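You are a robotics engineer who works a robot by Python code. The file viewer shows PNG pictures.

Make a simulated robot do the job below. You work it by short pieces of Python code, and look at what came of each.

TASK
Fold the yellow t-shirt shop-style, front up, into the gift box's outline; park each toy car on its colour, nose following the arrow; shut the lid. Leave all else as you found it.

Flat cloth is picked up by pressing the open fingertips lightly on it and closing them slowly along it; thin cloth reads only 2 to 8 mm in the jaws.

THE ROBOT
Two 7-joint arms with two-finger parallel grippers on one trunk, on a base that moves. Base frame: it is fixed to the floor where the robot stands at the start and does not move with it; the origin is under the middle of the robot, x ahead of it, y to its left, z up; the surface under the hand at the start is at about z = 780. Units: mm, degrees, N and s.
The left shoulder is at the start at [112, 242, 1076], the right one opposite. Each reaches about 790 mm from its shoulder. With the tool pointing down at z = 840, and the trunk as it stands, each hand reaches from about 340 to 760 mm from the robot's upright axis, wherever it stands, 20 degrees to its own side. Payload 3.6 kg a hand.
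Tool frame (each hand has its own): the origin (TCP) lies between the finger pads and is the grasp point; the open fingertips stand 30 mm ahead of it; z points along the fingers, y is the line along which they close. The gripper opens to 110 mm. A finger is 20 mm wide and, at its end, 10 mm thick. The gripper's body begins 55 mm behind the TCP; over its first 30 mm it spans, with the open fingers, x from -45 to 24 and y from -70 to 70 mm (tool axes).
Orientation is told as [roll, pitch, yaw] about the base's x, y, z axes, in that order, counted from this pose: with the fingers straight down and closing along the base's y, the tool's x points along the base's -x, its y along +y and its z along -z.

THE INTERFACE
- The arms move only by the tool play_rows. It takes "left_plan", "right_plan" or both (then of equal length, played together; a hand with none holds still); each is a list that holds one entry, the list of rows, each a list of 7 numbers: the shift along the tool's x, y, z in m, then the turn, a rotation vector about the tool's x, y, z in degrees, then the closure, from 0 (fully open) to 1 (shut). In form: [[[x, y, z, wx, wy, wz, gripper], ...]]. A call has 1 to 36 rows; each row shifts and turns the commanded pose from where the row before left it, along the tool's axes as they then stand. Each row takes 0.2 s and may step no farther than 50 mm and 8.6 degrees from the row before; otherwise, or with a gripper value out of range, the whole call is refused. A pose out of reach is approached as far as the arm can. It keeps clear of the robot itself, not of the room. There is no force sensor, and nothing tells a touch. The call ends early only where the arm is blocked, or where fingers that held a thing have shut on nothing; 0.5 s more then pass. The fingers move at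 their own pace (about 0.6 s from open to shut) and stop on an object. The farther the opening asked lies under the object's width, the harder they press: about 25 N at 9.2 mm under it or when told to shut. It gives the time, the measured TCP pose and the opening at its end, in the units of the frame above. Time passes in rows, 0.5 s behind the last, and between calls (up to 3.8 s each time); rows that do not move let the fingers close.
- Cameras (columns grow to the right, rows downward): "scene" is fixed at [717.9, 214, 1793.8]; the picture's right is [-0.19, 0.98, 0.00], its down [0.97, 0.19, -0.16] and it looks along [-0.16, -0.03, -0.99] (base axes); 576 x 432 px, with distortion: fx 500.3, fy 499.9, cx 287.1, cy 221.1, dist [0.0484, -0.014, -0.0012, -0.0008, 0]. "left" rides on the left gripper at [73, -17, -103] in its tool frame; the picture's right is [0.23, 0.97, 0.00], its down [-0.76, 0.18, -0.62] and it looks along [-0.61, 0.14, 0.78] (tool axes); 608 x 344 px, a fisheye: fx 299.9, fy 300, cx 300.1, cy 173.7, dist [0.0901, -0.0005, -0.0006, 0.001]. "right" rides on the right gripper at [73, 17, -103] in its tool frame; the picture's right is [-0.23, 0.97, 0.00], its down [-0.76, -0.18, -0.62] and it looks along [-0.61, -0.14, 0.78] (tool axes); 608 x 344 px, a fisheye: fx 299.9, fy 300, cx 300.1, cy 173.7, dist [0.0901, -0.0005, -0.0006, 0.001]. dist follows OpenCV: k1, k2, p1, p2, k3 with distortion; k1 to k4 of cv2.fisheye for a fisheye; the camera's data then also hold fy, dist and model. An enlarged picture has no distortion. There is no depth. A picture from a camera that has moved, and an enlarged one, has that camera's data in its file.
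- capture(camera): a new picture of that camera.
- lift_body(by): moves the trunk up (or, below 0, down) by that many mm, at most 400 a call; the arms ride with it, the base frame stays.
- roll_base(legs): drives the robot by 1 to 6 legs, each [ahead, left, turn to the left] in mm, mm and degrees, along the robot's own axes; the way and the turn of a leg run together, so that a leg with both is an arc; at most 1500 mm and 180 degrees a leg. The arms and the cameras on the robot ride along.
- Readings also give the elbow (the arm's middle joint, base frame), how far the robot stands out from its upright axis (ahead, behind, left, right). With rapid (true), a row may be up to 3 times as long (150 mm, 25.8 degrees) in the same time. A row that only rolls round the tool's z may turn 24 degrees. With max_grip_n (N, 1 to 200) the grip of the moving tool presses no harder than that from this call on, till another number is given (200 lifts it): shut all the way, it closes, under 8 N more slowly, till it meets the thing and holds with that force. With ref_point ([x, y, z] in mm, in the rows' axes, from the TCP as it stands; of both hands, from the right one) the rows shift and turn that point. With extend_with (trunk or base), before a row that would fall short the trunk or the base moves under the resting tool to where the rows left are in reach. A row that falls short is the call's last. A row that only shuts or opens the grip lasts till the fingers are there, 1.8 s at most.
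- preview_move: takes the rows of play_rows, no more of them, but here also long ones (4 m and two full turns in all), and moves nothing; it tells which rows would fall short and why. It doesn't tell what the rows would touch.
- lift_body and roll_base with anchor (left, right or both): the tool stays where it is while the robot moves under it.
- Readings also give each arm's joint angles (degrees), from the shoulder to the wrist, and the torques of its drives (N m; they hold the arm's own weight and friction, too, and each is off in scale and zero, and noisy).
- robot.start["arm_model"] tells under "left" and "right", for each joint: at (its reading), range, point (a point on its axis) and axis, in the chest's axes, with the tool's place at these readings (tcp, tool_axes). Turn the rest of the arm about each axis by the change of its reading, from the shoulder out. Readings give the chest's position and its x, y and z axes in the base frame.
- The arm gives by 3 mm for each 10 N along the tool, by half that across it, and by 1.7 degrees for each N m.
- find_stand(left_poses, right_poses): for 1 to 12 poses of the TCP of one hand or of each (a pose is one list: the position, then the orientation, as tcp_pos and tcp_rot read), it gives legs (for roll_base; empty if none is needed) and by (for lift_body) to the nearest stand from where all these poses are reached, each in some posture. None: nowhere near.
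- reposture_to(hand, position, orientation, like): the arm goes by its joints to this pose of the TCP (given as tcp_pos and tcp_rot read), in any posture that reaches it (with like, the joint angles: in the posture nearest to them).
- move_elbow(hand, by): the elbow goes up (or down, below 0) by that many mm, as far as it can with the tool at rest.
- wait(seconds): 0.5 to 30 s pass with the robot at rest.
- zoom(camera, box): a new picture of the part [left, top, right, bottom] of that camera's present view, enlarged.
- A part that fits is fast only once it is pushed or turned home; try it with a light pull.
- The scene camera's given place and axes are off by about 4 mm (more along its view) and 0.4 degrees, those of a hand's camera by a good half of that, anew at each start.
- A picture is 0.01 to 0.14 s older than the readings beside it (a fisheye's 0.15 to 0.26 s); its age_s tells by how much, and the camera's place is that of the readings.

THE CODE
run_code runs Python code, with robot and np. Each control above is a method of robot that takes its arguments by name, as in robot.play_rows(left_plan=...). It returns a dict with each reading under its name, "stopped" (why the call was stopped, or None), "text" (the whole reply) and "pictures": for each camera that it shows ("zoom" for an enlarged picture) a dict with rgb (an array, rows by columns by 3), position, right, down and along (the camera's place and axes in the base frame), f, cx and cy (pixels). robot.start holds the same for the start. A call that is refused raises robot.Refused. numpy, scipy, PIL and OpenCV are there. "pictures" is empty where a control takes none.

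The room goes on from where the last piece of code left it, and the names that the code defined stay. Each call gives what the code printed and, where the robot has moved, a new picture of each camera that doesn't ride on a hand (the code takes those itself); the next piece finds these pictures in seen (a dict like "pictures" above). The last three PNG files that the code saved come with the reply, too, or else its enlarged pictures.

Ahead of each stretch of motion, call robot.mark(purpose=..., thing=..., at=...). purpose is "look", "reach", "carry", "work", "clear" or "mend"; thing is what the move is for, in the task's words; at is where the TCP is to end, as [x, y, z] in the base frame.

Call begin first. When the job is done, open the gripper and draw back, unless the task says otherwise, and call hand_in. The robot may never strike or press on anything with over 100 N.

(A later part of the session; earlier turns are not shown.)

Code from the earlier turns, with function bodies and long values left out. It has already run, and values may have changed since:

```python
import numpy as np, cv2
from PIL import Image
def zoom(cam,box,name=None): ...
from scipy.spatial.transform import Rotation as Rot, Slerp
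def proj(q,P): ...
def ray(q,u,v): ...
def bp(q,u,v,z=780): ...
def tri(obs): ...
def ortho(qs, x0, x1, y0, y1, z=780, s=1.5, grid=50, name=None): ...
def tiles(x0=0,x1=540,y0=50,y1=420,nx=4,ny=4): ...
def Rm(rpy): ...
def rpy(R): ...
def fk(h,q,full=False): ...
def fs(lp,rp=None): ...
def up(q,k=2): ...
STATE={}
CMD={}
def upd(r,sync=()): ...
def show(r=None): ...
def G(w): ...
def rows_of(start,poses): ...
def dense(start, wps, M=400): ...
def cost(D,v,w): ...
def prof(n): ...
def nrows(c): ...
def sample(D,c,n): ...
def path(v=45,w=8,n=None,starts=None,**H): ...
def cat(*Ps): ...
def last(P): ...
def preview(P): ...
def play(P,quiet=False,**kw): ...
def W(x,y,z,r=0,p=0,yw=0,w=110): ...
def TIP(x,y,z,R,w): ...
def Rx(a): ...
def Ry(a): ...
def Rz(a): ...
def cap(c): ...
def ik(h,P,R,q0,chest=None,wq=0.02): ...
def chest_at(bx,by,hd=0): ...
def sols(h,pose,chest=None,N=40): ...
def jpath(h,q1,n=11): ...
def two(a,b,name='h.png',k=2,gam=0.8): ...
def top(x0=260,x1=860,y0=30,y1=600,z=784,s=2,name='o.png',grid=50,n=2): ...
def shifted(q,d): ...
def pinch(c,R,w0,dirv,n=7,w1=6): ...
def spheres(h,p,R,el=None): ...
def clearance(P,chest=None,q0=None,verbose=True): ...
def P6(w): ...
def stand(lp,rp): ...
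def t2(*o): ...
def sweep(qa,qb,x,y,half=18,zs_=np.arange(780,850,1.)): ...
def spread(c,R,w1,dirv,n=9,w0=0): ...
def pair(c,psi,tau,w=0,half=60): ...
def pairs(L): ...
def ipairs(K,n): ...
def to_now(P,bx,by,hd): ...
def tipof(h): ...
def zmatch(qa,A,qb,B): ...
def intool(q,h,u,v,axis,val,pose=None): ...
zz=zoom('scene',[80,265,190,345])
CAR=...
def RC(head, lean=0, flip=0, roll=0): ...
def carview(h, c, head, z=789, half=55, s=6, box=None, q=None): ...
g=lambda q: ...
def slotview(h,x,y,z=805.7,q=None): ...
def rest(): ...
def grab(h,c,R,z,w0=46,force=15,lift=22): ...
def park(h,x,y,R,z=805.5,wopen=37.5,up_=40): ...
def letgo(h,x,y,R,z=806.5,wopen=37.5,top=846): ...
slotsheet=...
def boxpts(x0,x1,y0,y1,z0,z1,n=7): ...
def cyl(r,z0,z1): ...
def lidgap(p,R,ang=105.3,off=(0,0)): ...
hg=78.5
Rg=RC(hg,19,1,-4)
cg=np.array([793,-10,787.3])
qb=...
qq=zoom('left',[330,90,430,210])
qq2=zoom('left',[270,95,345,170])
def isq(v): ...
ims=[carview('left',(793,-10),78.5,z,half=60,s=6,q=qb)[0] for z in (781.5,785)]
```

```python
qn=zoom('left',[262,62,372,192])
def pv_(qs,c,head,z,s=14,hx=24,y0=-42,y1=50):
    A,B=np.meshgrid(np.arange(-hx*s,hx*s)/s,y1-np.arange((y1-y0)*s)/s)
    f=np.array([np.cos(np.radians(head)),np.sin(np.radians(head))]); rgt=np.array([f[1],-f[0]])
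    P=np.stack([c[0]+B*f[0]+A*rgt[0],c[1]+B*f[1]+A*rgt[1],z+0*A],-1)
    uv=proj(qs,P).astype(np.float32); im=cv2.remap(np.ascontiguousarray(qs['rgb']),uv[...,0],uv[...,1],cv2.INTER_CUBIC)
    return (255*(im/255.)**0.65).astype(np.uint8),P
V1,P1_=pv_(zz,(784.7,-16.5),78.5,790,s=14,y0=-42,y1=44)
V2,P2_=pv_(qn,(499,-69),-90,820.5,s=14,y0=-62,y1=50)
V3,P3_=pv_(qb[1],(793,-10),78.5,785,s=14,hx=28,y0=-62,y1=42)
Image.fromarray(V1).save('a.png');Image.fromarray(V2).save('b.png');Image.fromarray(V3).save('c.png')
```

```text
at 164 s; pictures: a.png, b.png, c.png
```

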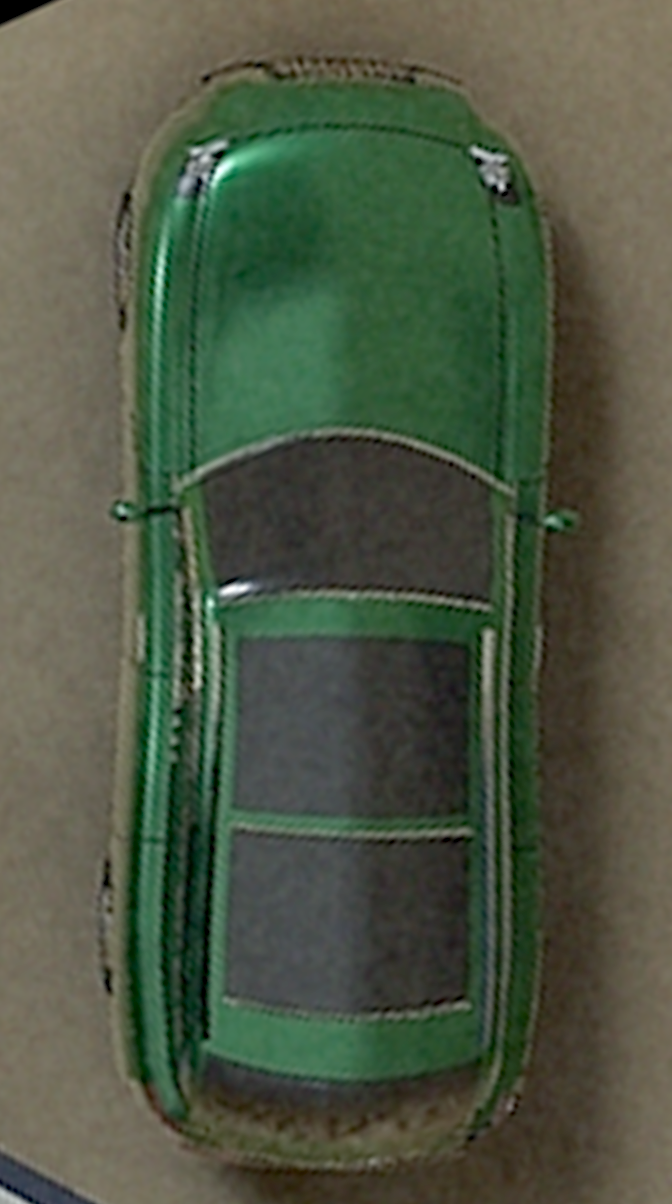

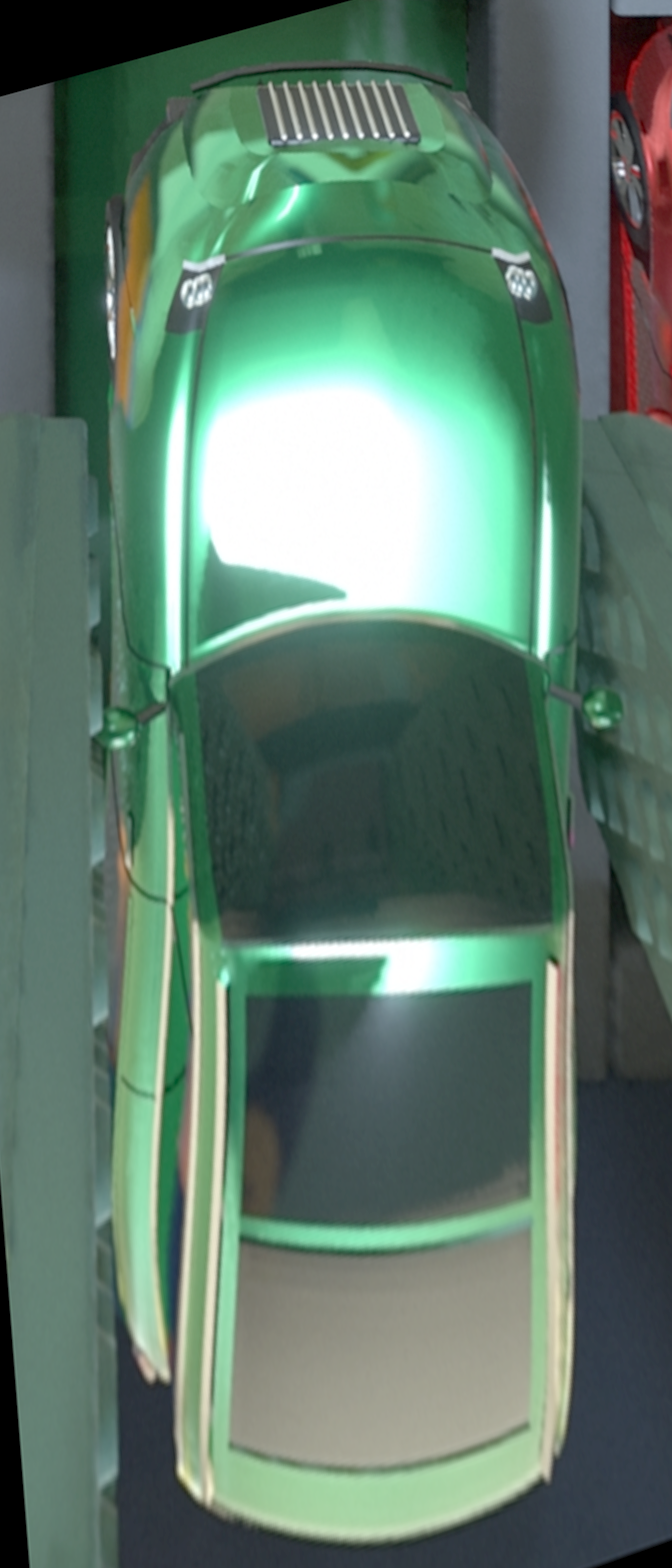

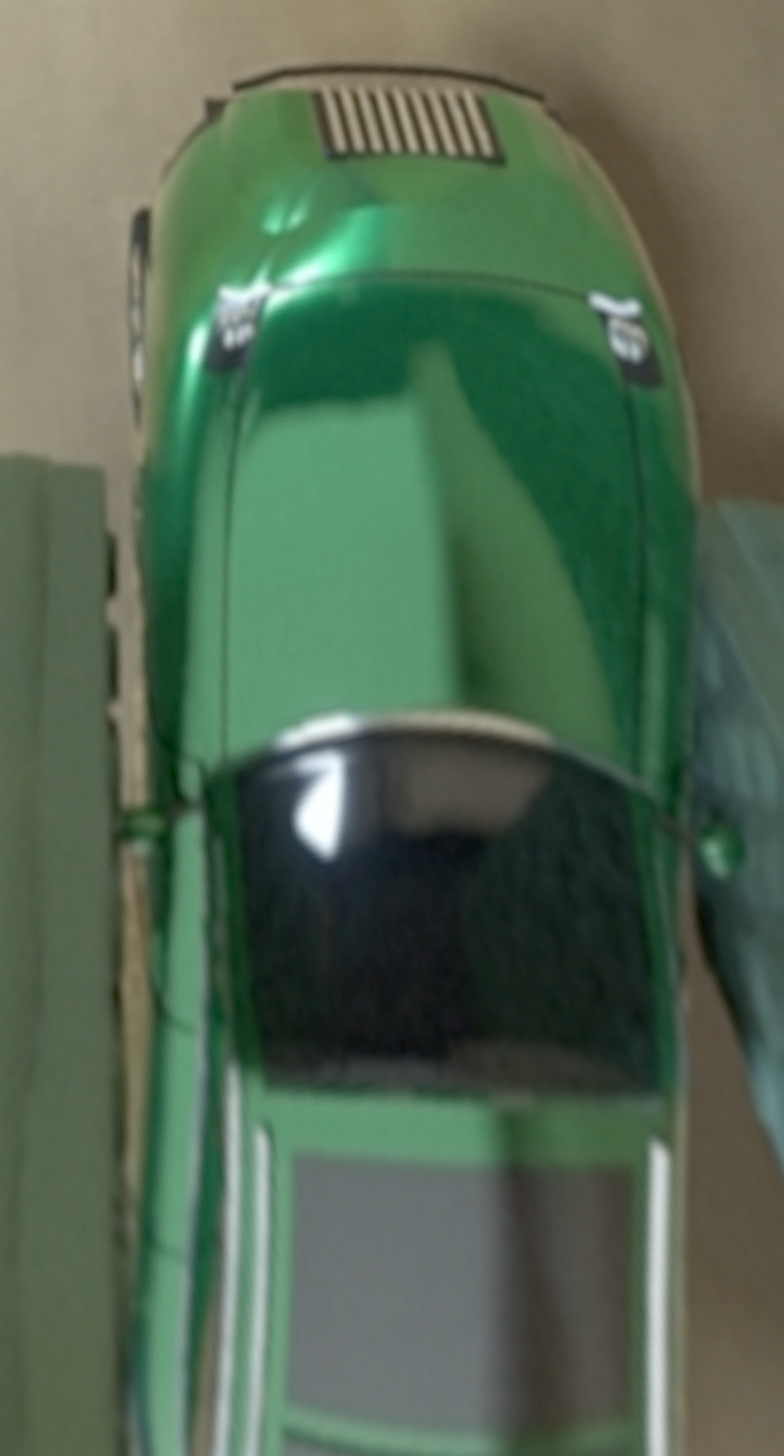

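```python
from scipy.optimize import least_squares
def fitcar(FA,FB,camA,PA,camB,PB,poseA,poseB0,h0,pitch_sd=3):
    # FA,FB: dict name->((cL,rL),(cR,rR)) picks in plan pictures; poseA=(x,y,z,head)
    names=list(FA)
    def world(pose,pt):
        x,y,z,hd,pit,rol=pose; return np.array([x,y,z])+(Rz(hd)@Ry(pit)@Rx(rol))@pt
    def hit(cam,P,z): return (cam+(P-cam)*(z-cam[2])/(P[2]-cam[2]))[:2]
    def res(v):
        pa=(poseA[0]+v[0]*np.sin(np.radians(poseA[3])),poseA[1]-v[0]*np.cos(np.radians(poseA[3])),poseA[2],poseA[3]+v[1],0,0); pb=v[2:8]; r=[]
        for i,nm_ in enumerate(names):
            u,w_,h_=v[8+3*i:11+3*i]
            for sgn,k in((1,0),(-1,1)):
                pt=np.array([u,sgn*w_,h_])
                for F,cam,PP,po in((FA,camA,PA,pa),(FB,camB,PB,pb)):
                    c,rw=F[nm_][k]; o=PP[rw,c]; r+=list((hit(cam,world(po,pt),o[2])-o[:2])/0.15)
            r.append((h_-h0[nm_][0])/h0[nm_][1])
        r+=[pb[4]/pitch_sd,pb[5]/3]
        return np.array(r)
    v0=[0,0]+list(poseB0)+sum([[0,10,h0[n_][0]] for n_ in names],[])
    s=least_squares(res,v0); J=s.jac; sd=np.sqrt(np.diag(np.linalg.inv(J.T@J)))
    print('rms',np.sqrt(np.mean(s.fun**2)).round(2),'A',s.x[:2].round(2),'poseB',s.x[2:8].round(2),'sd',sd[2:8].round(2))
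    for i,n_ in enumerate(names): print(n_,s.x[8+3*i:11+3*i].round(1))
    return s.x
FA=dict(lip=((203,80),(462,80)),lamp=((203,168),(490,173)),mir=((122,511),(561,521)),rail=((216,625),(488,628)),sf=((240,636),(473,641)),sr=((224,1001),(468,1006)))
FB=dict(lip=((193,86),(452,82)),lamp=((197,291),(521,283)),mir=((118,726),(602,709)),rail=((222,982),(552,961)),sf=((247,995),(531,981)),sr=((231,1446),(529,1425)))
h0=dict(lip=(3.5,1.5),lamp=(14,4),mir=(17,4),rail=(25,4),sf=(25,4),sr=(25,4))
v=fitcar(FA,FB,zz['position'],P1_,qn['position'],P2_,(784.7,-16.5,781.5,78.5),(499,-75,816,-90,0,0),h0)
for nm_,(c,rw),h_ in(('nose',(332,58),3.5),('tail',(322,1168),11)):
    o=P1_[rw,c]; cam=zz['position']; p_=cam+(o-cam)*(781.5+h_-cam[2])/(o[2]-cam[2]); print(nm_,((p_[:2]-[784.7,-16.5])@[np.cos(np.radians(78.5)),np.sin(np.radians(78.5))]).round(1))
```

```text
rms 0.78 A [-0.62 -1.25] poseB [501.07 -75.97 816.96 -91.33  -0.98   3.04] sd [0.14 0.59 1.25 0.17 1.17 0.22]
lip [37.4  9.3  3.4]
lamp [32.9 10.3 14.4]
mir [ 9.  15.3 17.7]
rail [ 2.6  9.6 24.6]
sf [ 1.9  8.2 24.8]
sr [-23.7   8.6  25.2]
nose 39.0
tail -38.8
at 164 s; pictures: none, as the robot has not moved
```

```python
Rg3=RC(-89.4,19,1)
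robot.mark(purpose='carry',thing='green toy car',at=[502,-77,838])
r=play({'left':[TIP(501.5,-71.5,822,Rg3,0),TIP(501.8,-67.2,818,Rg3,0),TIP(501.8,-67,813.5,Rg3,0),TIP(501.8,-67,810.5,Rg3,0),TIP(501.8,-67,809.3,Rg3,0)]},quiet=True)
print(np.round(np.array(STATE['left_tcp_pos'])-CMD['left'][0],1),STATE['left_width'],STATE['left_tcp_rot'],r['stopped'])
q=[cap('left'),zoom('left',[200,20,420,220])]
Image.fromarray(np.hstack([slotview('left',501,-69,z,q)[0] for z in (803,806)])).save('a.png')
Image.fromarray(q[1]['rgb']).save('b.png')
```

```text
[-0.  -0.9 -0.4] 32.0 [0.2, -19.2, 90.4] None
at 165 s; pictures: scene, a.png, b.png
```

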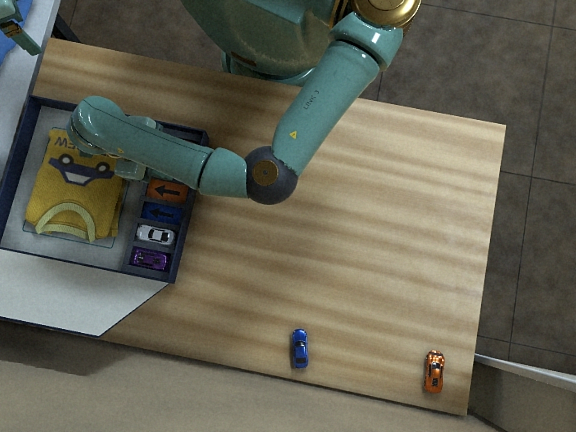

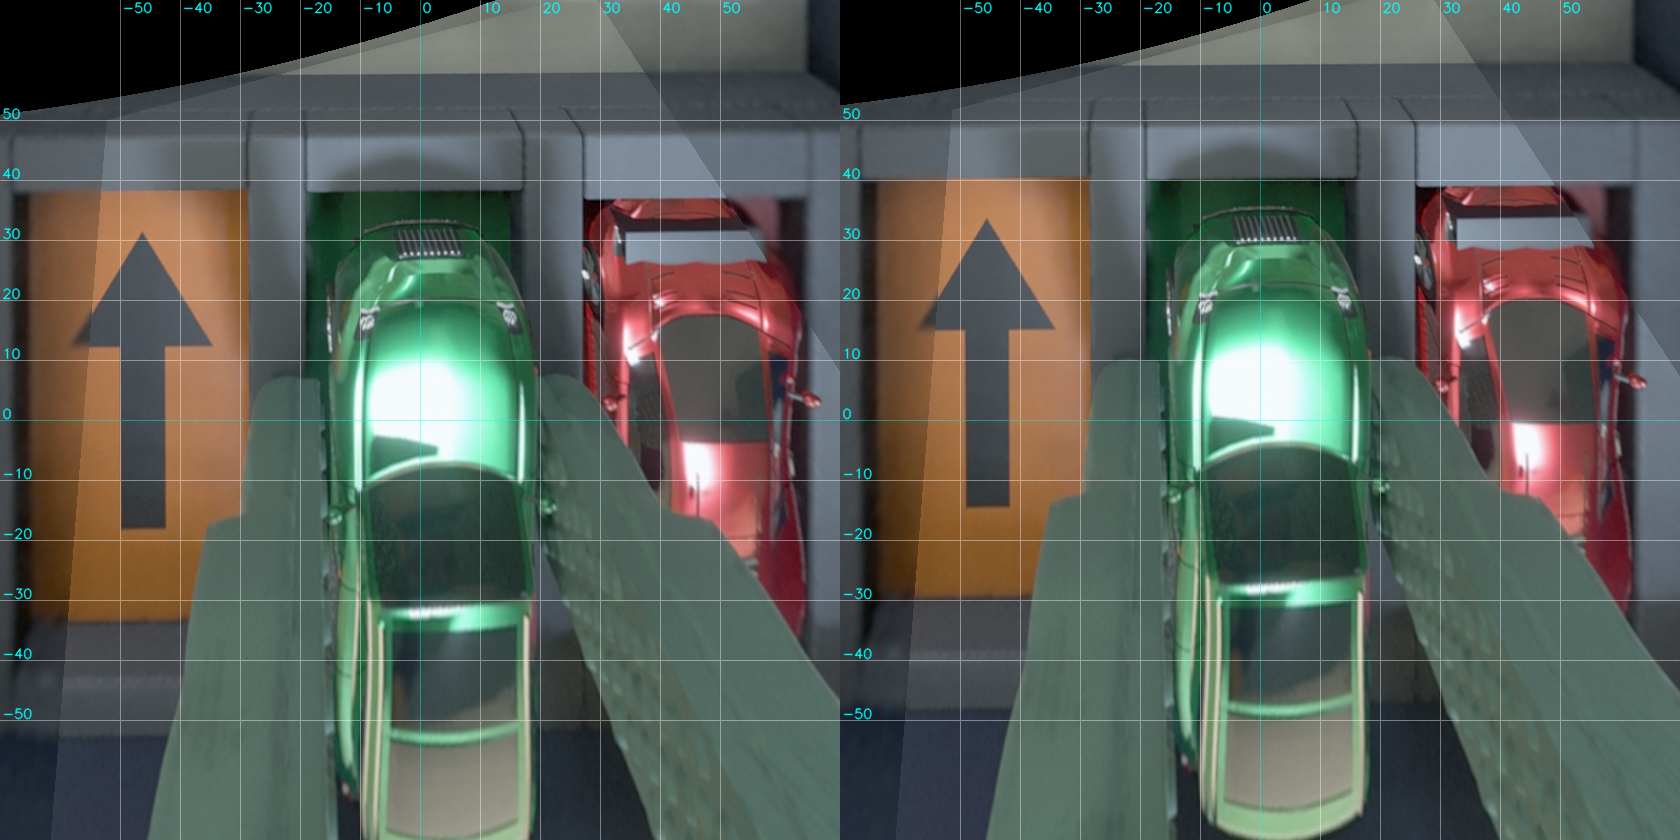

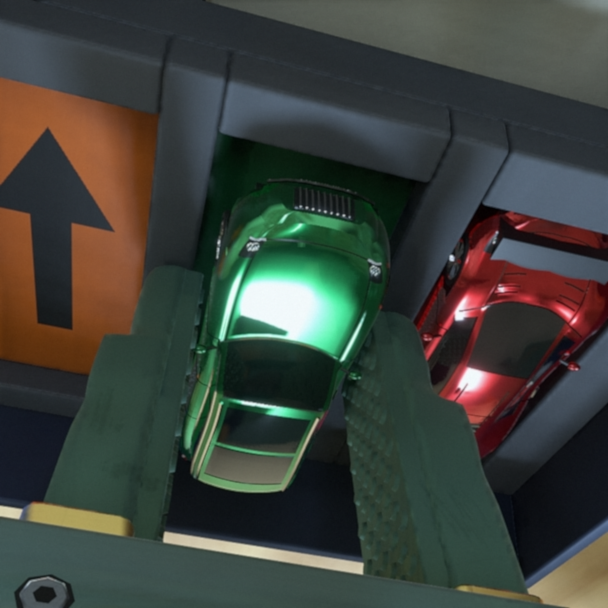

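```python
robot.mark(purpose='clear',thing='green toy car',at=[502,-78,874])
X,Y=502.5,-67.6
r=play({'left':[TIP(X,Y,807.8,Rg3,0),TIP(X,Y,807.8,Rg3,37),TIP(X,Y,809,Rg3,37),TIP(X,Y,820,Rg3,37),TIP(X,Y,839,Rg3,37),TIP(X,Y,846,Rg3,37)]},quiet=True)
print(np.round(np.array(STATE['left_tcp_pos'])-CMD['left'][0],1),STATE['left_width'],STATE['left_tcp_rot'],r['stopped'])
q=[cap('left'),zoom('left',[200,20,420,220])]
Image.fromarray(np.hstack([slotview('left',501,-69,z,q)[0] for z in (803,)])).save('a.png')
Image.fromarray(q[1]['rgb']).save('b.png')
```

```text
[-0.4 -0.8 -0.2] 36.9 [-0.3, -19.2, 90.6] None
at 167 s; pictures: scene, a.png, b.png
```

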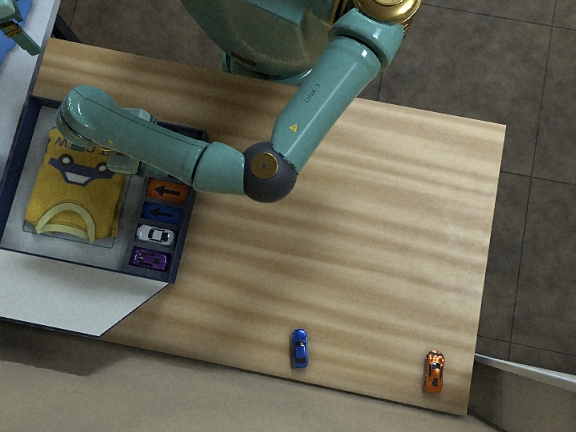

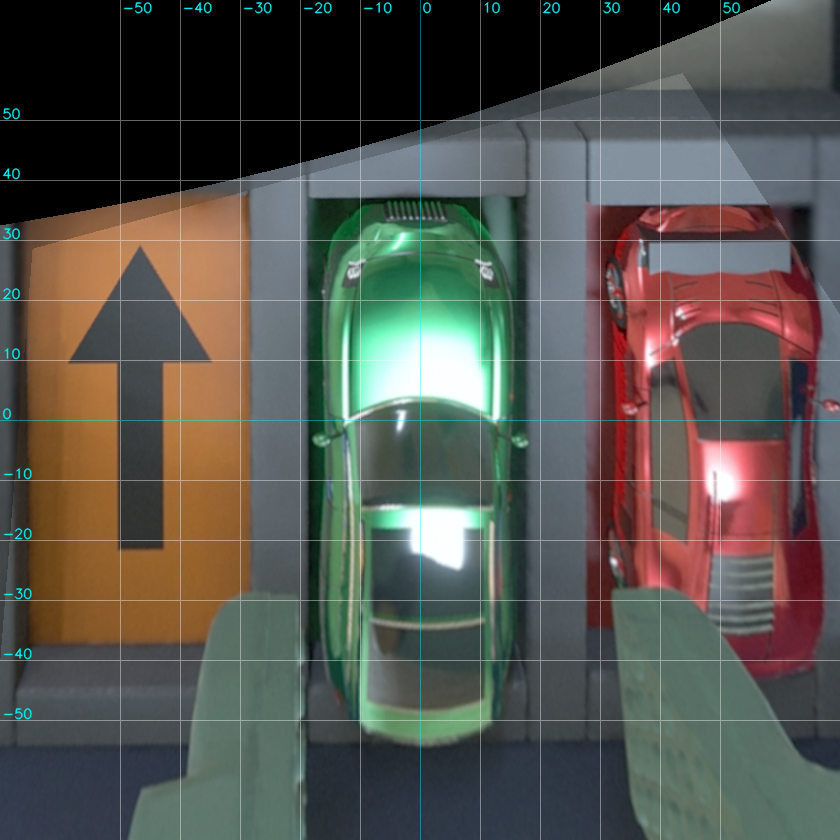

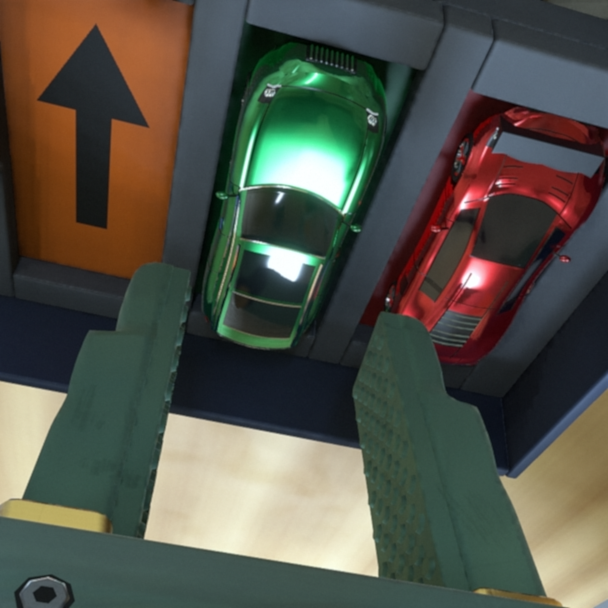

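```python
qn=zoom('left',[262,10,372,150])
V2,P2_=pv_(qn,(501.5,-69),-90,803,s=14,y0=-58,y1=44)
Image.fromarray(V2).save('a.png')
q2=zoom('left',[330,40,440,160]); Image.fromarray((255*(q2['rgb']/255.)**0.7).astype(np.uint8)).save('b.png')
```

```text
at 167 s; pictures: a.png, b.png
```

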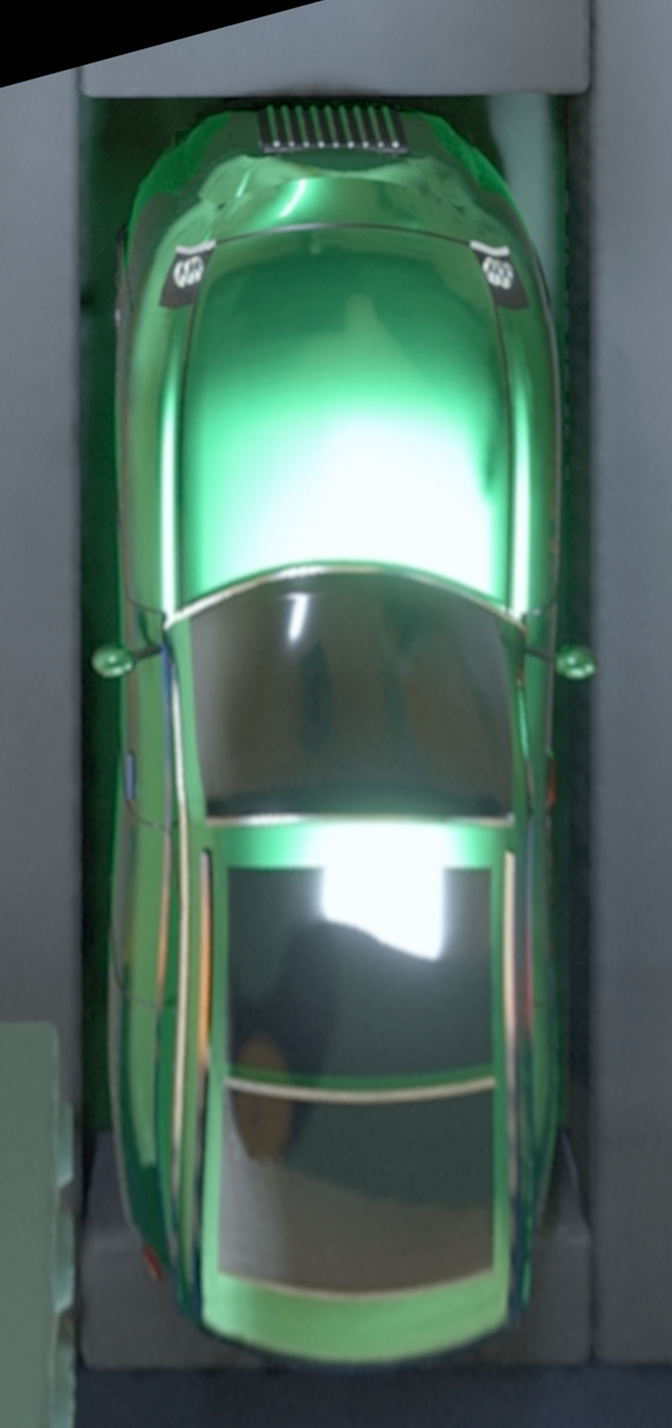

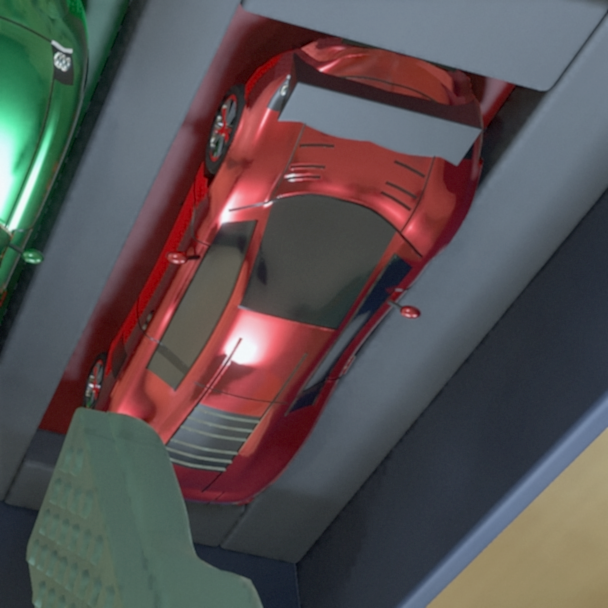

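```python
FB=dict(lamp=((189,271),(497,271)),mir=((112,661),(577,662)),rail=((205,853),(510,852)),sf=((229,869),(492,869)),sr=((219,1272),(494,1270)))
FA2={k:FA[k] for k in FB}
h1=dict(lamp=(14.4,0.7),mir=(17.7,0.7),rail=(24.6,0.7),sf=(24.8,.7),sr=(25.2,.7))
v=fitcar(FA2,FB,zz['position'],P1_,qn['position'],P2_,(784.7,-16.5,781.5,78.5),(501,-66,797,-90,0,0),h1)
zb=zoom('scene',[270,320,335,380]); zo=zoom('scene',[402,340,467,400])
Image.fromarray(np.hstack([carview('left',CAR['blue'][:2],CAR['blue'][2],790,half=55,s=7,q=[zb])[0],carview('left',CAR['orange'][:2],CAR['orange'][2],790,half=55,s=7,q=[zo])[0]])).save('a.png')
print(STATE['left_joint angles'],STATE['chest position'])
```

```text
rms 0.57 A [-0.64 -1.17] poseB [ 5.0253e+02 -6.6270e+01  7.9648e+02 -9.0430e+01 -1.2100e+00  5.1000e-01] sd [0.16 0.77 0.71 0.19 0.96 0.36]
lamp [32.9 10.3 14.5]
mir [ 9.  15.4 17.6]
rail [ 2.6  9.6 24.6]
sf [ 2.   8.2 25. ]
sr [-23.7   8.6  25. ]
[101.4, -2.7, -90.8, 84.5, 143.2, -138.0, -114.4] [164.4, 38.7, 1083.8]
at 167 s; pictures: a.png
```

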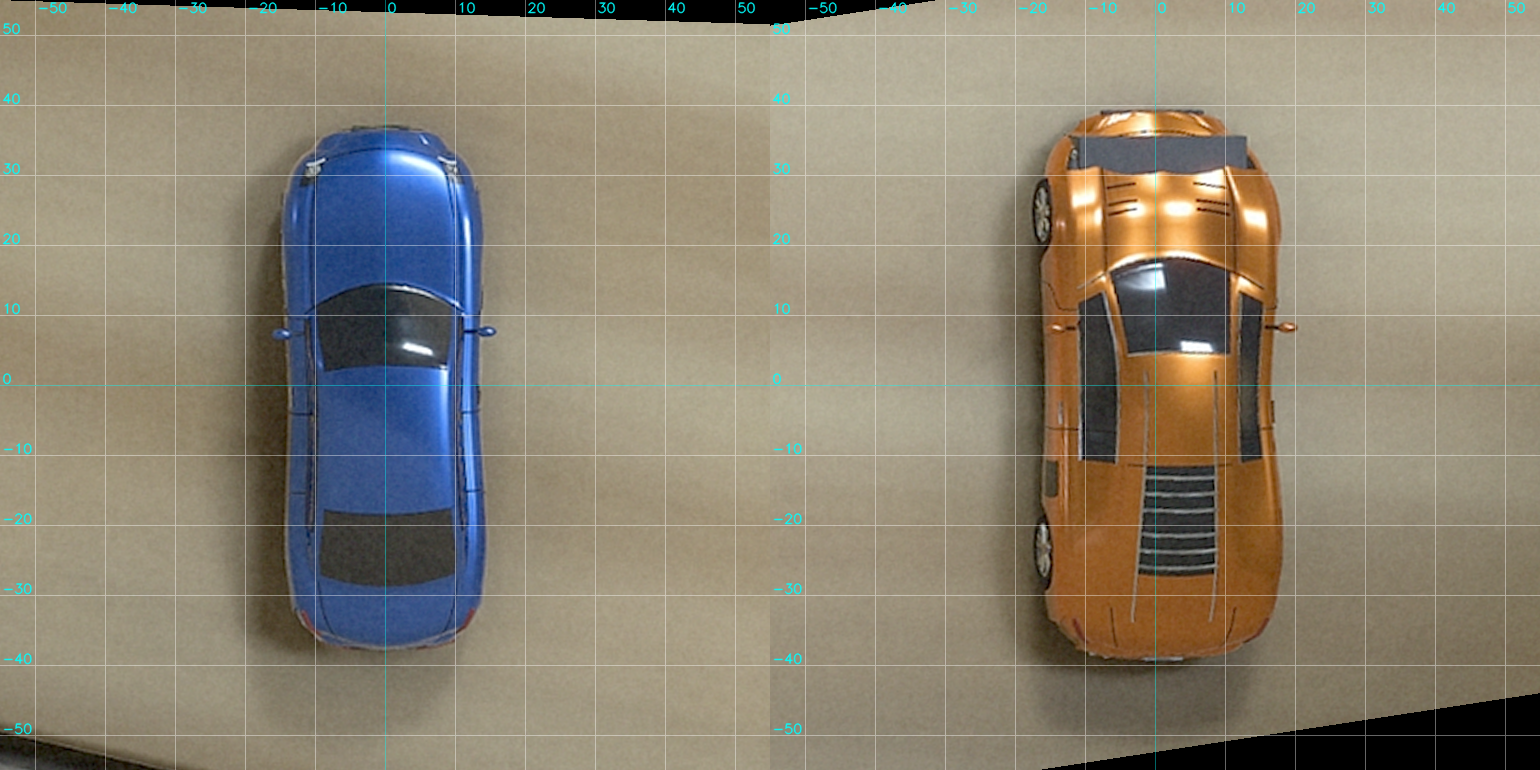

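```python
def reachplan(c,hd,lean,flip,w0=46,zt=822):
    R=RC(hd,lean,flip); cur=CMD['left']; t0=tipof('left')
    S=Slerp([0,1],Rot.from_matrix(np.array([cur[1],R])))
    Rt=lambda t:S([t]).as_matrix()[0]
    e=np.array([c[0],c[1],zt]); 
    def mid(t,z): 
        p=t0+(e-t0)*t; return (p[0],p[1],z)
    wp=[TIP(*mid(0.04,868),Rt(0.04),40),TIP(*mid(0.35,885),Rt(0.4),w0),TIP(*mid(0.8,866),Rt(0.9),w0),TIP(*mid(0.97,838),Rt(1),w0),TIP(*e,R,w0)]
    return path(v=42,left=wp),R
for name,c,hd in(('blue',(801.7,253.8),-166.3),('orange',(794,514.8),-177.5)):
  for lean,flip in((0,1),(4,1),(7,1),(10,1),(17,0)):
    P,R=reachplan(c,hd,lean,flip,zt=786)
    print(name,lean,flip,lidgap(P['left'][-1][0],R,off=(6.7,0)))
    pv=preview(P)
    qq_=STATE['left_joint angles']
    for p_,R_,g_ in P['left']: qq_,e_=ik('left',p_,R_,qq_)
    print('   ik',np.round(qq_),round(e_,1))
```

```text
blue 0 1 {'rail': 212, 'housing': 208, 'bulge': 261, 'flange': 228, 'wrist': 216, 'cam': 209, 'fing': 233, 'wall': 10}
14 rows: left hand would fall short: row 7, 8, 9, 10, 11, 12, 13, 14 (row 7: joint 6, 7 at its end (1 is at the shoulder); short by 5.0 mm and 1.0 degrees; another posture of the arm reaches the last pose; with extend_with the robot looks for a place from which the rows are in reach)
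   ik [  80.   38.  -63.   91.  128. -164. -172.] 190.6
blue 4 1 {'rail': 209, 'housing': 205, 'bulge': 257, 'flange': 224, 'wrist': 211, 'cam': 208, 'fing': 231, 'wall': 16}
14 rows: left hand would fall short: row 8, 9, 10, 11, 12, 13, 14 (row 8: joint 6, 7 at its end (1 is at the shoulder); short by 43.0 mm and 8.0 degrees; another posture of the arm reaches the last pose; with extend_with the robot looks for a place from which the rows are in reach)
   ik [  81.   38.  -66.   92.  125. -164. -172.] 185.9
blue 7 1 {'rail': 207, 'housing': 203, 'bulge': 253, 'flange': 221, 'wrist': 208, 'cam': 208, 'fing': 229, 'wall': 20}
14 rows: left hand would fall short: row 8, 9, 10, 11, 12, 13, 14 (row 8: joint 6, 7 at its end (1 is at the shoulder); short by 41.0 mm and 8.0 degrees; another posture of the arm reaches the last pose; with extend_with the robot looks for a place from which the rows are in reach)
   ik [  81.   38.  -68.   93.  123. -164. -172.] 182.3
blue 10 1 {'rail': 205, 'housing': 201, 'bulge': 250, 'flange': 218, 'wrist': 206, 'cam': 207, 'fing': 227, 'wall': 25}
14 rows: left hand would fall short: row 8, 9, 10, 11, 12, 13, 14 (row 8: joint 6, 7 at its end (1 is at the shoulder); short by 39.0 mm and 7.0 degrees; another posture of the arm reaches the last pose; with extend_with the robot looks for a place from which the rows are in reach)
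   ik [  82.   38.  -70.   95.  121. -164. -172.] 178.7
blue 17 0 {'rail': 201, 'housing': 197, 'bulge': 228, 'flange': 213, 'wrist': 202, 'cam': 273, 'fing': 223, 'wall': 5}
17 rows: every row is in reach
   ik [ 89.  48. -81.  78.  93. -92. -93.] 0.0
orange 0 1 {'rail': 472, 'housing': 471, 'bulge': 512, 'flange': 487, 'wrist': 477, 'cam': 488, 'fing': 490, 'wall': 19}
19 rows: left hand would fall short: row 9, 10, 11, 12, 13, 14, 15, 16, 17, 18, 19 (row 9: joint 6, 7 at its end (1 is at the shoulder); short by 30.0 mm and 4.0 degrees; the last pose is in reach with the trunk moved by -150.0 mm; with extend_with the robot looks for a place from which the rows are in reach)
   ik [  85.   61.  -83.  100.  120. -164. -172.] 288.7
orange 4 1 {'rail': 471, 'housing': 471, 'bulge': 511, 'flange': 486, 'wrist': 476, 'cam': 488, 'fing': 489, 'wall': 26}
19 rows: left hand would fall short: row 9, 10, 11, 12, 13, 14, 15, 16, 17, 18, 19 (row 9: joint 6, 7 at its end (1 is at the shoulder); short by 28.0 mm and 4.0 degrees; another posture of the arm reaches the last pose; with extend_with the robot looks for a place from which the rows are in reach)
   ik [  86.   61.  -86.  101.  117. -164. -172.] 283.8
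orange 7 1 {'rail': 471, 'housing': 470, 'bulge': 510, 'flange': 486, 'wrist': 475, 'cam': 488, 'fing': 489, 'wall': 31}
19 rows: left hand would fall short: row 9, 10, 11, 12, 13, 14, 15, 16, 17, 18, 19 (row 9: joint 6, 7 at its end (1 is at the shoulder); short by 26.0 mm and 4.0 degrees; another posture of the arm reaches the last pose; with extend_with the robot looks for a place from which the rows are in reach)
   ik [  86.   61.  -89.  102.  114. -164. -172.] 280.1
orange 10 1 {'rail': 471, 'housing': 470, 'bulge': 509, 'flange': 485, 'wrist': 475, 'cam': 488, 'fing': 488, 'wall': 36}
19 rows: left hand would fall short: row 9, 10, 11, 12, 13, 14, 15, 16, 17, 18, 19 (row 9: joint 6, 7 at its end (1 is at the shoulder); short by 24.0 mm and 4.0 degrees; another posture of the arm reaches the last pose; with extend_with the robot looks for a place from which the rows are in reach)
   ik [  87.   61.  -92.  103.  111. -164. -172.] 276.3
orange 17 0 {'rail': 470, 'housing': 470, 'bulge': 505, 'flange': 484, 'wrist': 474, 'cam': 528, 'fing': 487, 'wall': 11}
19 rows: every row is in reach
   ik [  81.   68.  -70.   59.  104.  -79. -150.] 0.0
at 167 s; pictures: scene
```

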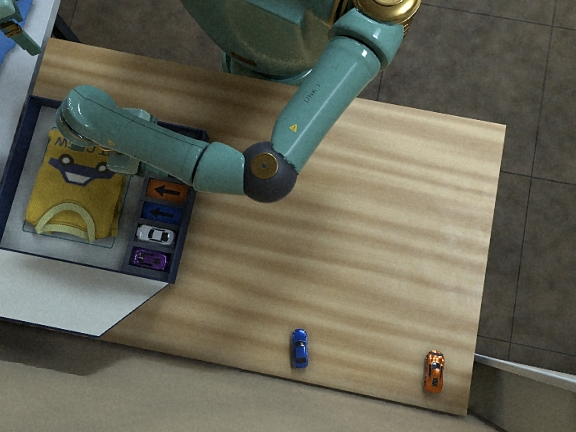

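```python
cb=np.array([801.7,253.8]); hb=-166.3
P,Rb=reachplan(cb,hb,19,0,w0=48,zt=814)
print([min(v for k,v in lidgap(p_,R_,off=(6.7,0)).items()) for p_,R_,g_ in P['left']], lidgap(TIP(*cb,786,Rb,0)[0],Rb,off=(6.7,0)))
pv=preview(P)
if 'every row' in pv['text']:
    robot.mark(purpose='reach',thing='blue toy car',at=list(np.round(P['left'][-1][0])))
    r=play(P)
```

```text
[179, 163, 148, 127, 104, 83, 65, 65, 67, 85, 92, 80, 67, 47, 26, 14, 10] {'rail': 200, 'housing': 196, 'bulge': 228, 'flange': 212, 'wrist': 201, 'cam': 270, 'fing': 222, 'wall': 10}
17 rows: every row is in reach
left [791.0, 251.0, 842.8] [-0.1, 19.2, -166.2] w 47.9 err [-1.2 -0.5  0.4] 
   q [91.1, 49.8, -78.7, 82.6, 93.4, -96.2, -89.0] tq [20.18, 3.15, 5.07, 1.19, -0.54, 0.13, 0.04] el [511.0, 424.9, 1029.0]
right [327.3, -342.6, 979.4] [0.1, 0.0, -55.1] w 98.8 err [-0.6 -0.7  0.4] 
   q [144.0, 83.2, -108.3, 139.0, -114.8, 124.2, -126.3] tq [5.88, -6.06, 4.79, -1.79, 0.09, 0.01, -0.01] el [98.8, -510.9, 1110.1]
base [74.9, 61.0, -14.6] chest [165.2, 38.6, 1081.9] t 170.7
at 171 s; pictures: scene
```

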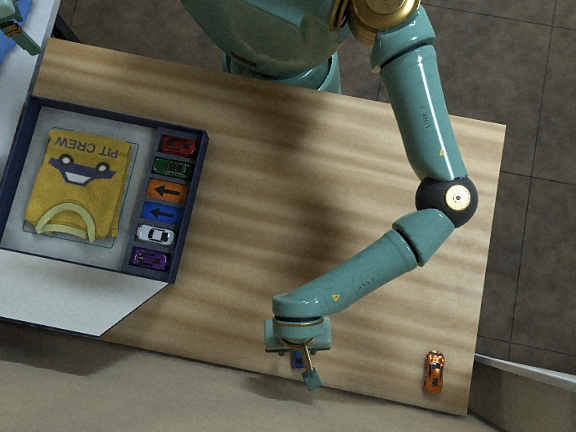

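```python
a,qb1=carview('left',cb,hb,793,half=60,s=7)
Image.fromarray(a).save('a.png'); Image.fromarray(qb1[0]['rgb']).resize((1216,688)).save('b.png')
zg=zoom('scene',[125,120,225,195]); slotsheet([('red',zg),('green',zg)],'c.png')
print(qb1[0]['position'])
```

```text
[821.3 273.9 965.4]
at 171 s; pictures: a.png, b.png, c.png
```

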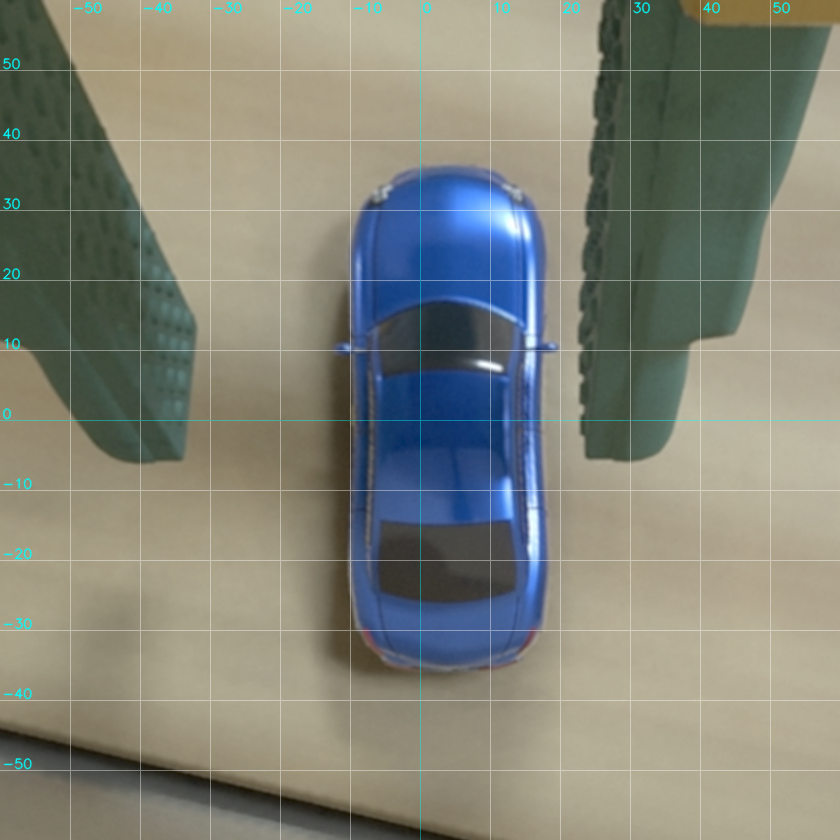

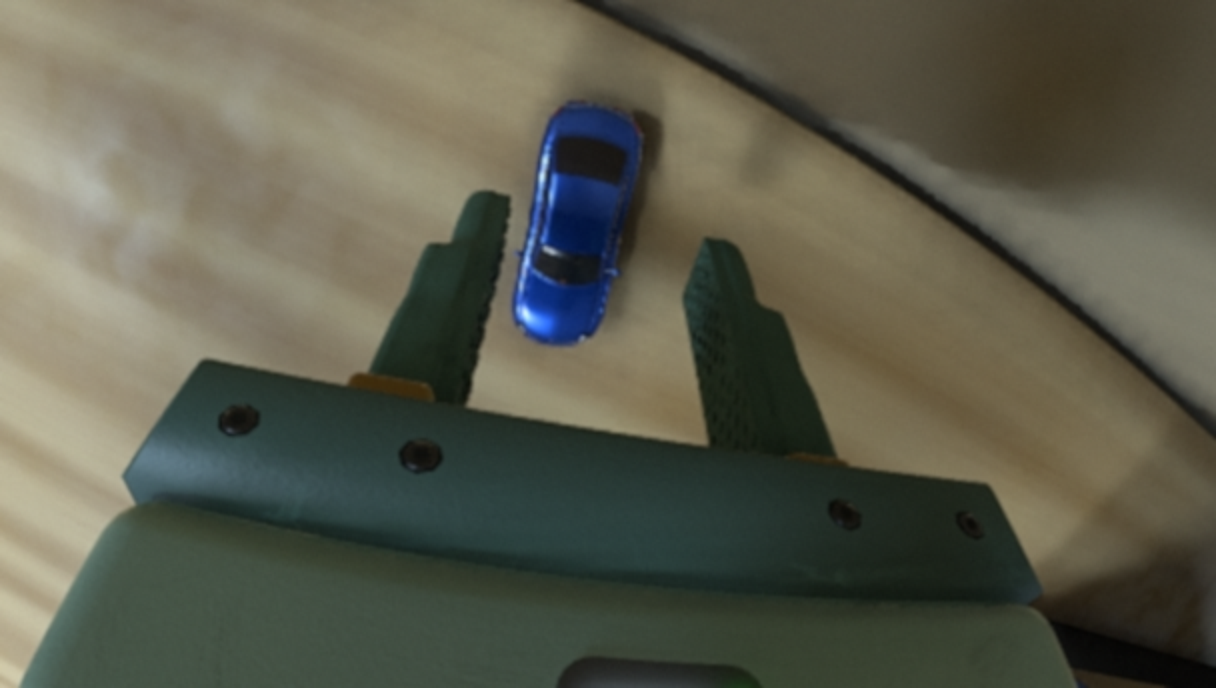

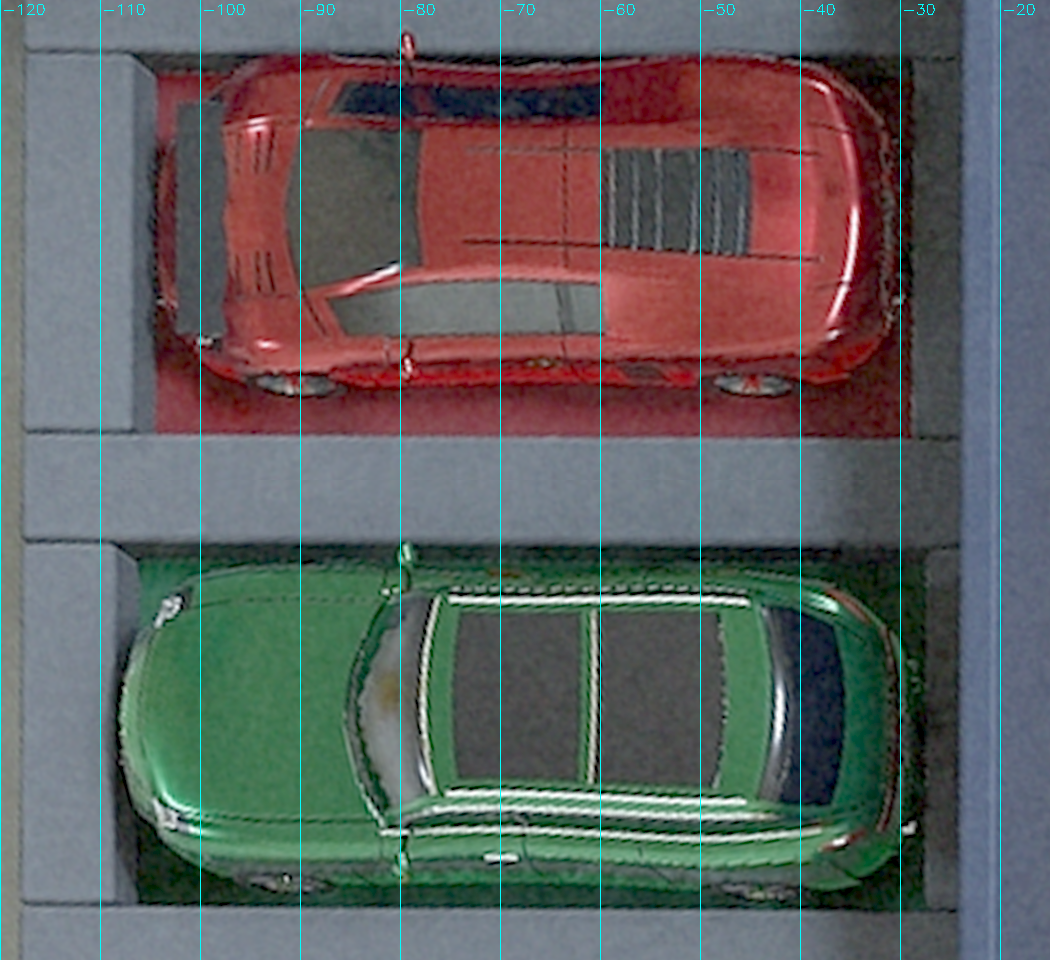

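```python
def fr(hd): 
    f=np.array([np.cos(np.radians(hd)),np.sin(np.radians(hd))]); return f,np.array([f[1],-f[0]])
f,rg_=fr(hb); cb2=cb+4.0*rg_-0.7*f+[0.6,0.2]
robot.mark(purpose='reach',thing='blue toy car',at=list(np.round(TIP(*cb2,786.3,Rb,0)[0])))
P=path(v=14,left=[TIP(*cb2,803,Rb,45),TIP(*cb2,786.3,Rb,39)])
P=cat(P,{'left':[(P['left'][-1][0],Rb,1.0)]})
r=play(P,quiet=True,max_grip_n=18); print('closed',STATE['left_width'],'err',np.round(np.array(STATE['left_tcp_pos'])-CMD['left'][0],1),r['stopped'])
a,qb2=carview('left',cb2,hb,787,half=60,s=7); Image.fromarray(a).save('a.png')
```

```text
closed 30.6 err [-0.6 -1.   0.2] None
at 173 s; pictures: scene, a.png
```

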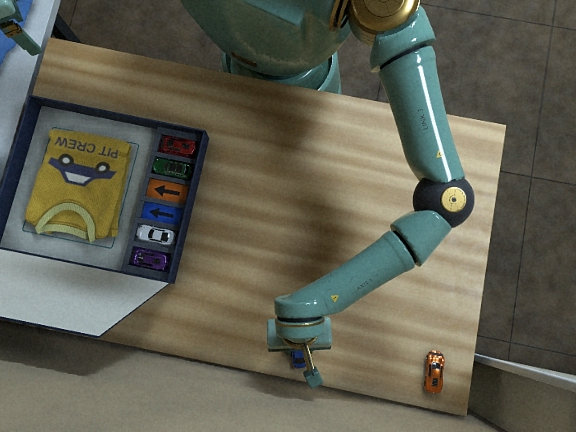

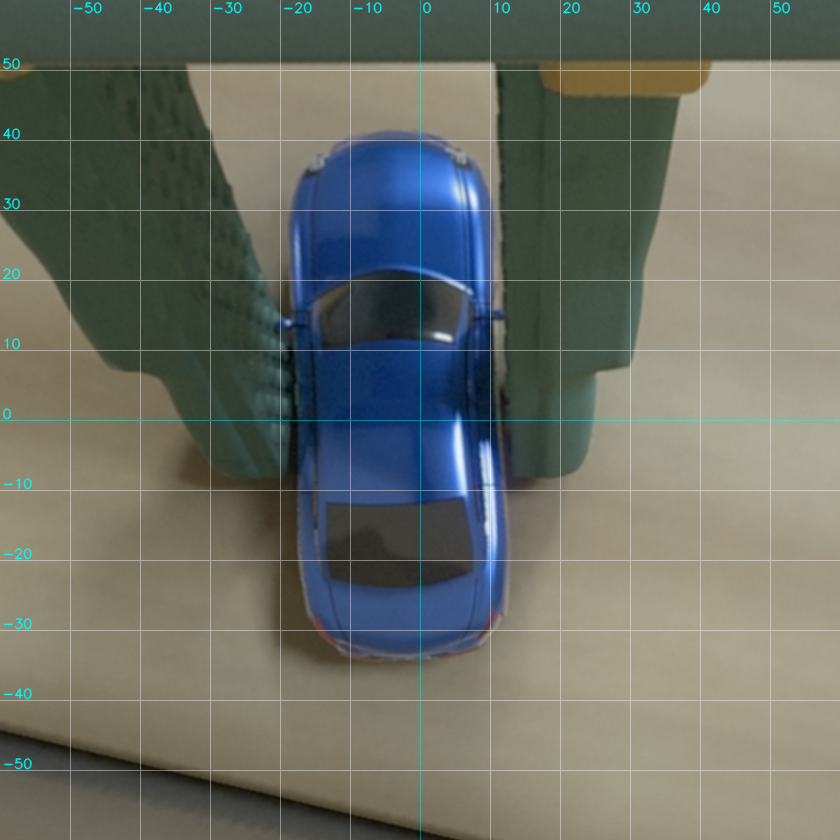

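```python
def carryplan(R1,e,zt=822,v=34,w=7):
    cur=CMD['left']; t0=tipof('left'); S=Slerp([0,1],Rot.from_matrix(np.array([cur[1],R1]))); Rt=lambda t:S([t]).as_matrix()[0]
    e=np.array([e[0],e[1],zt])
    def mid(t,z): 
        p=t0+(e-t0)*t; return (p[0],p[1],z)
    wp=[TIP(*mid(0.0,t0[2]+14),Rt(0),0),TIP(*mid(0.12,835),Rt(0.08),0),TIP(*mid(0.5,868),Rt(0.6),0),TIP(*mid(0.9,868),Rt(0.98),0),TIP(*mid(0.995,848),Rt(1),0),TIP(*e,R1,0)]
    return path(v=v,w=w,left=wp)
Rb2=RC(-92.3,19,0)
P=carryplan(Rb2,(595.5,-66))
print([min(v for k,v in lidgap(p_,R_,off=(6.7,0)).items()) for p_,R_,g_ in P['left']]); print([np.round(p_+30*R_[:,2]).tolist() for p_,R_,g_ in P['left']])
pv=preview(P)
if 'every row' in pv['text']:
    robot.mark(purpose='carry',thing='blue toy car',at=list(np.round(P['left'][-1][0])))
    r=play(P)
```

```text
[10, 23, 40, 56, 72, 88, 71, 57, 46, 48, 48, 60, 77, 90, 92, 91]
[[802.0, 258.0, 803.0], [789.0, 238.0, 825.0], [774.0, 214.0, 837.0], [760.0, 193.0, 847.0], [747.0, 172.0, 855.0], [734.0, 151.0, 861.0], [720.0, 129.0, 866.0], [705.0, 106.0, 868.0], [688.0, 79.0, 868.0], [670.0, 51.0, 868.0], [652.0, 23.0, 868.0], [634.0, -5.0, 868.0], [616.0, -34.0, 868.0], [600.0, -59.0, 856.0], [596.0, -66.0, 834.0], [596.0, -66.0, 822.0]]
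16 rows: every row is in reach
left [595.3, -76.4, 850.7] [0.2, 19.2, -92.0] w 30.6 err [ 0.2 -0.6  0.3] 
   q [109.5, -5.0, -107.0, 65.4, 137.7, -117.0, 30.3] tq [22.71, 1.05, 4.03, -0.85, -0.05, -0.37, 0.05] el [529.0, 137.1, 1093.0]
right [327.3, -342.7, 979.3] [0.1, 0.1, -55.1] w 98.8 err [-0.6 -0.8  0.3] 
   q [144.0, 83.2, -108.3, 138.9, -114.8, 124.2, -126.3] tq [6.21, -5.66, 4.85, -1.73, 0.07, 0.05, -0.01] el [98.8, -510.9, 1110.1]
base [74.9, 61.0, -14.6] chest [165.2, 38.4, 1081.9] t 177.6
at 178 s; pictures: scene
```

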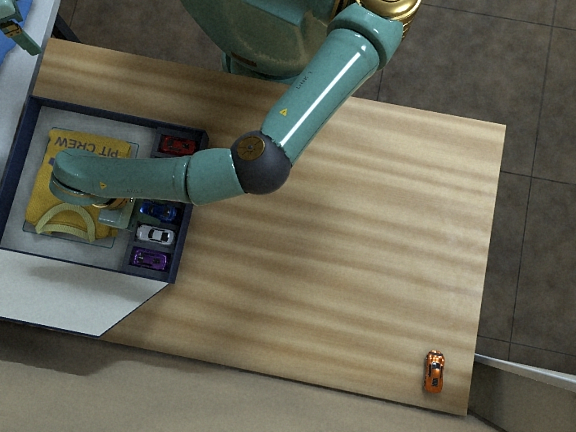

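```python
q=[cap('left'),zoom('left',[170,40,430,270])]
Image.fromarray(np.hstack([slotview('left',595.5,-68,z,q)[0] for z in (803,823)])).save('a.png')
Image.fromarray(q[1]['rgb']).save('b.png'); print(q[0]['position'],STATE['left_width'])
```

```text
[579.1 -42.5 973.1] 30.6
at 178 s; pictures: a.png, b.png
```

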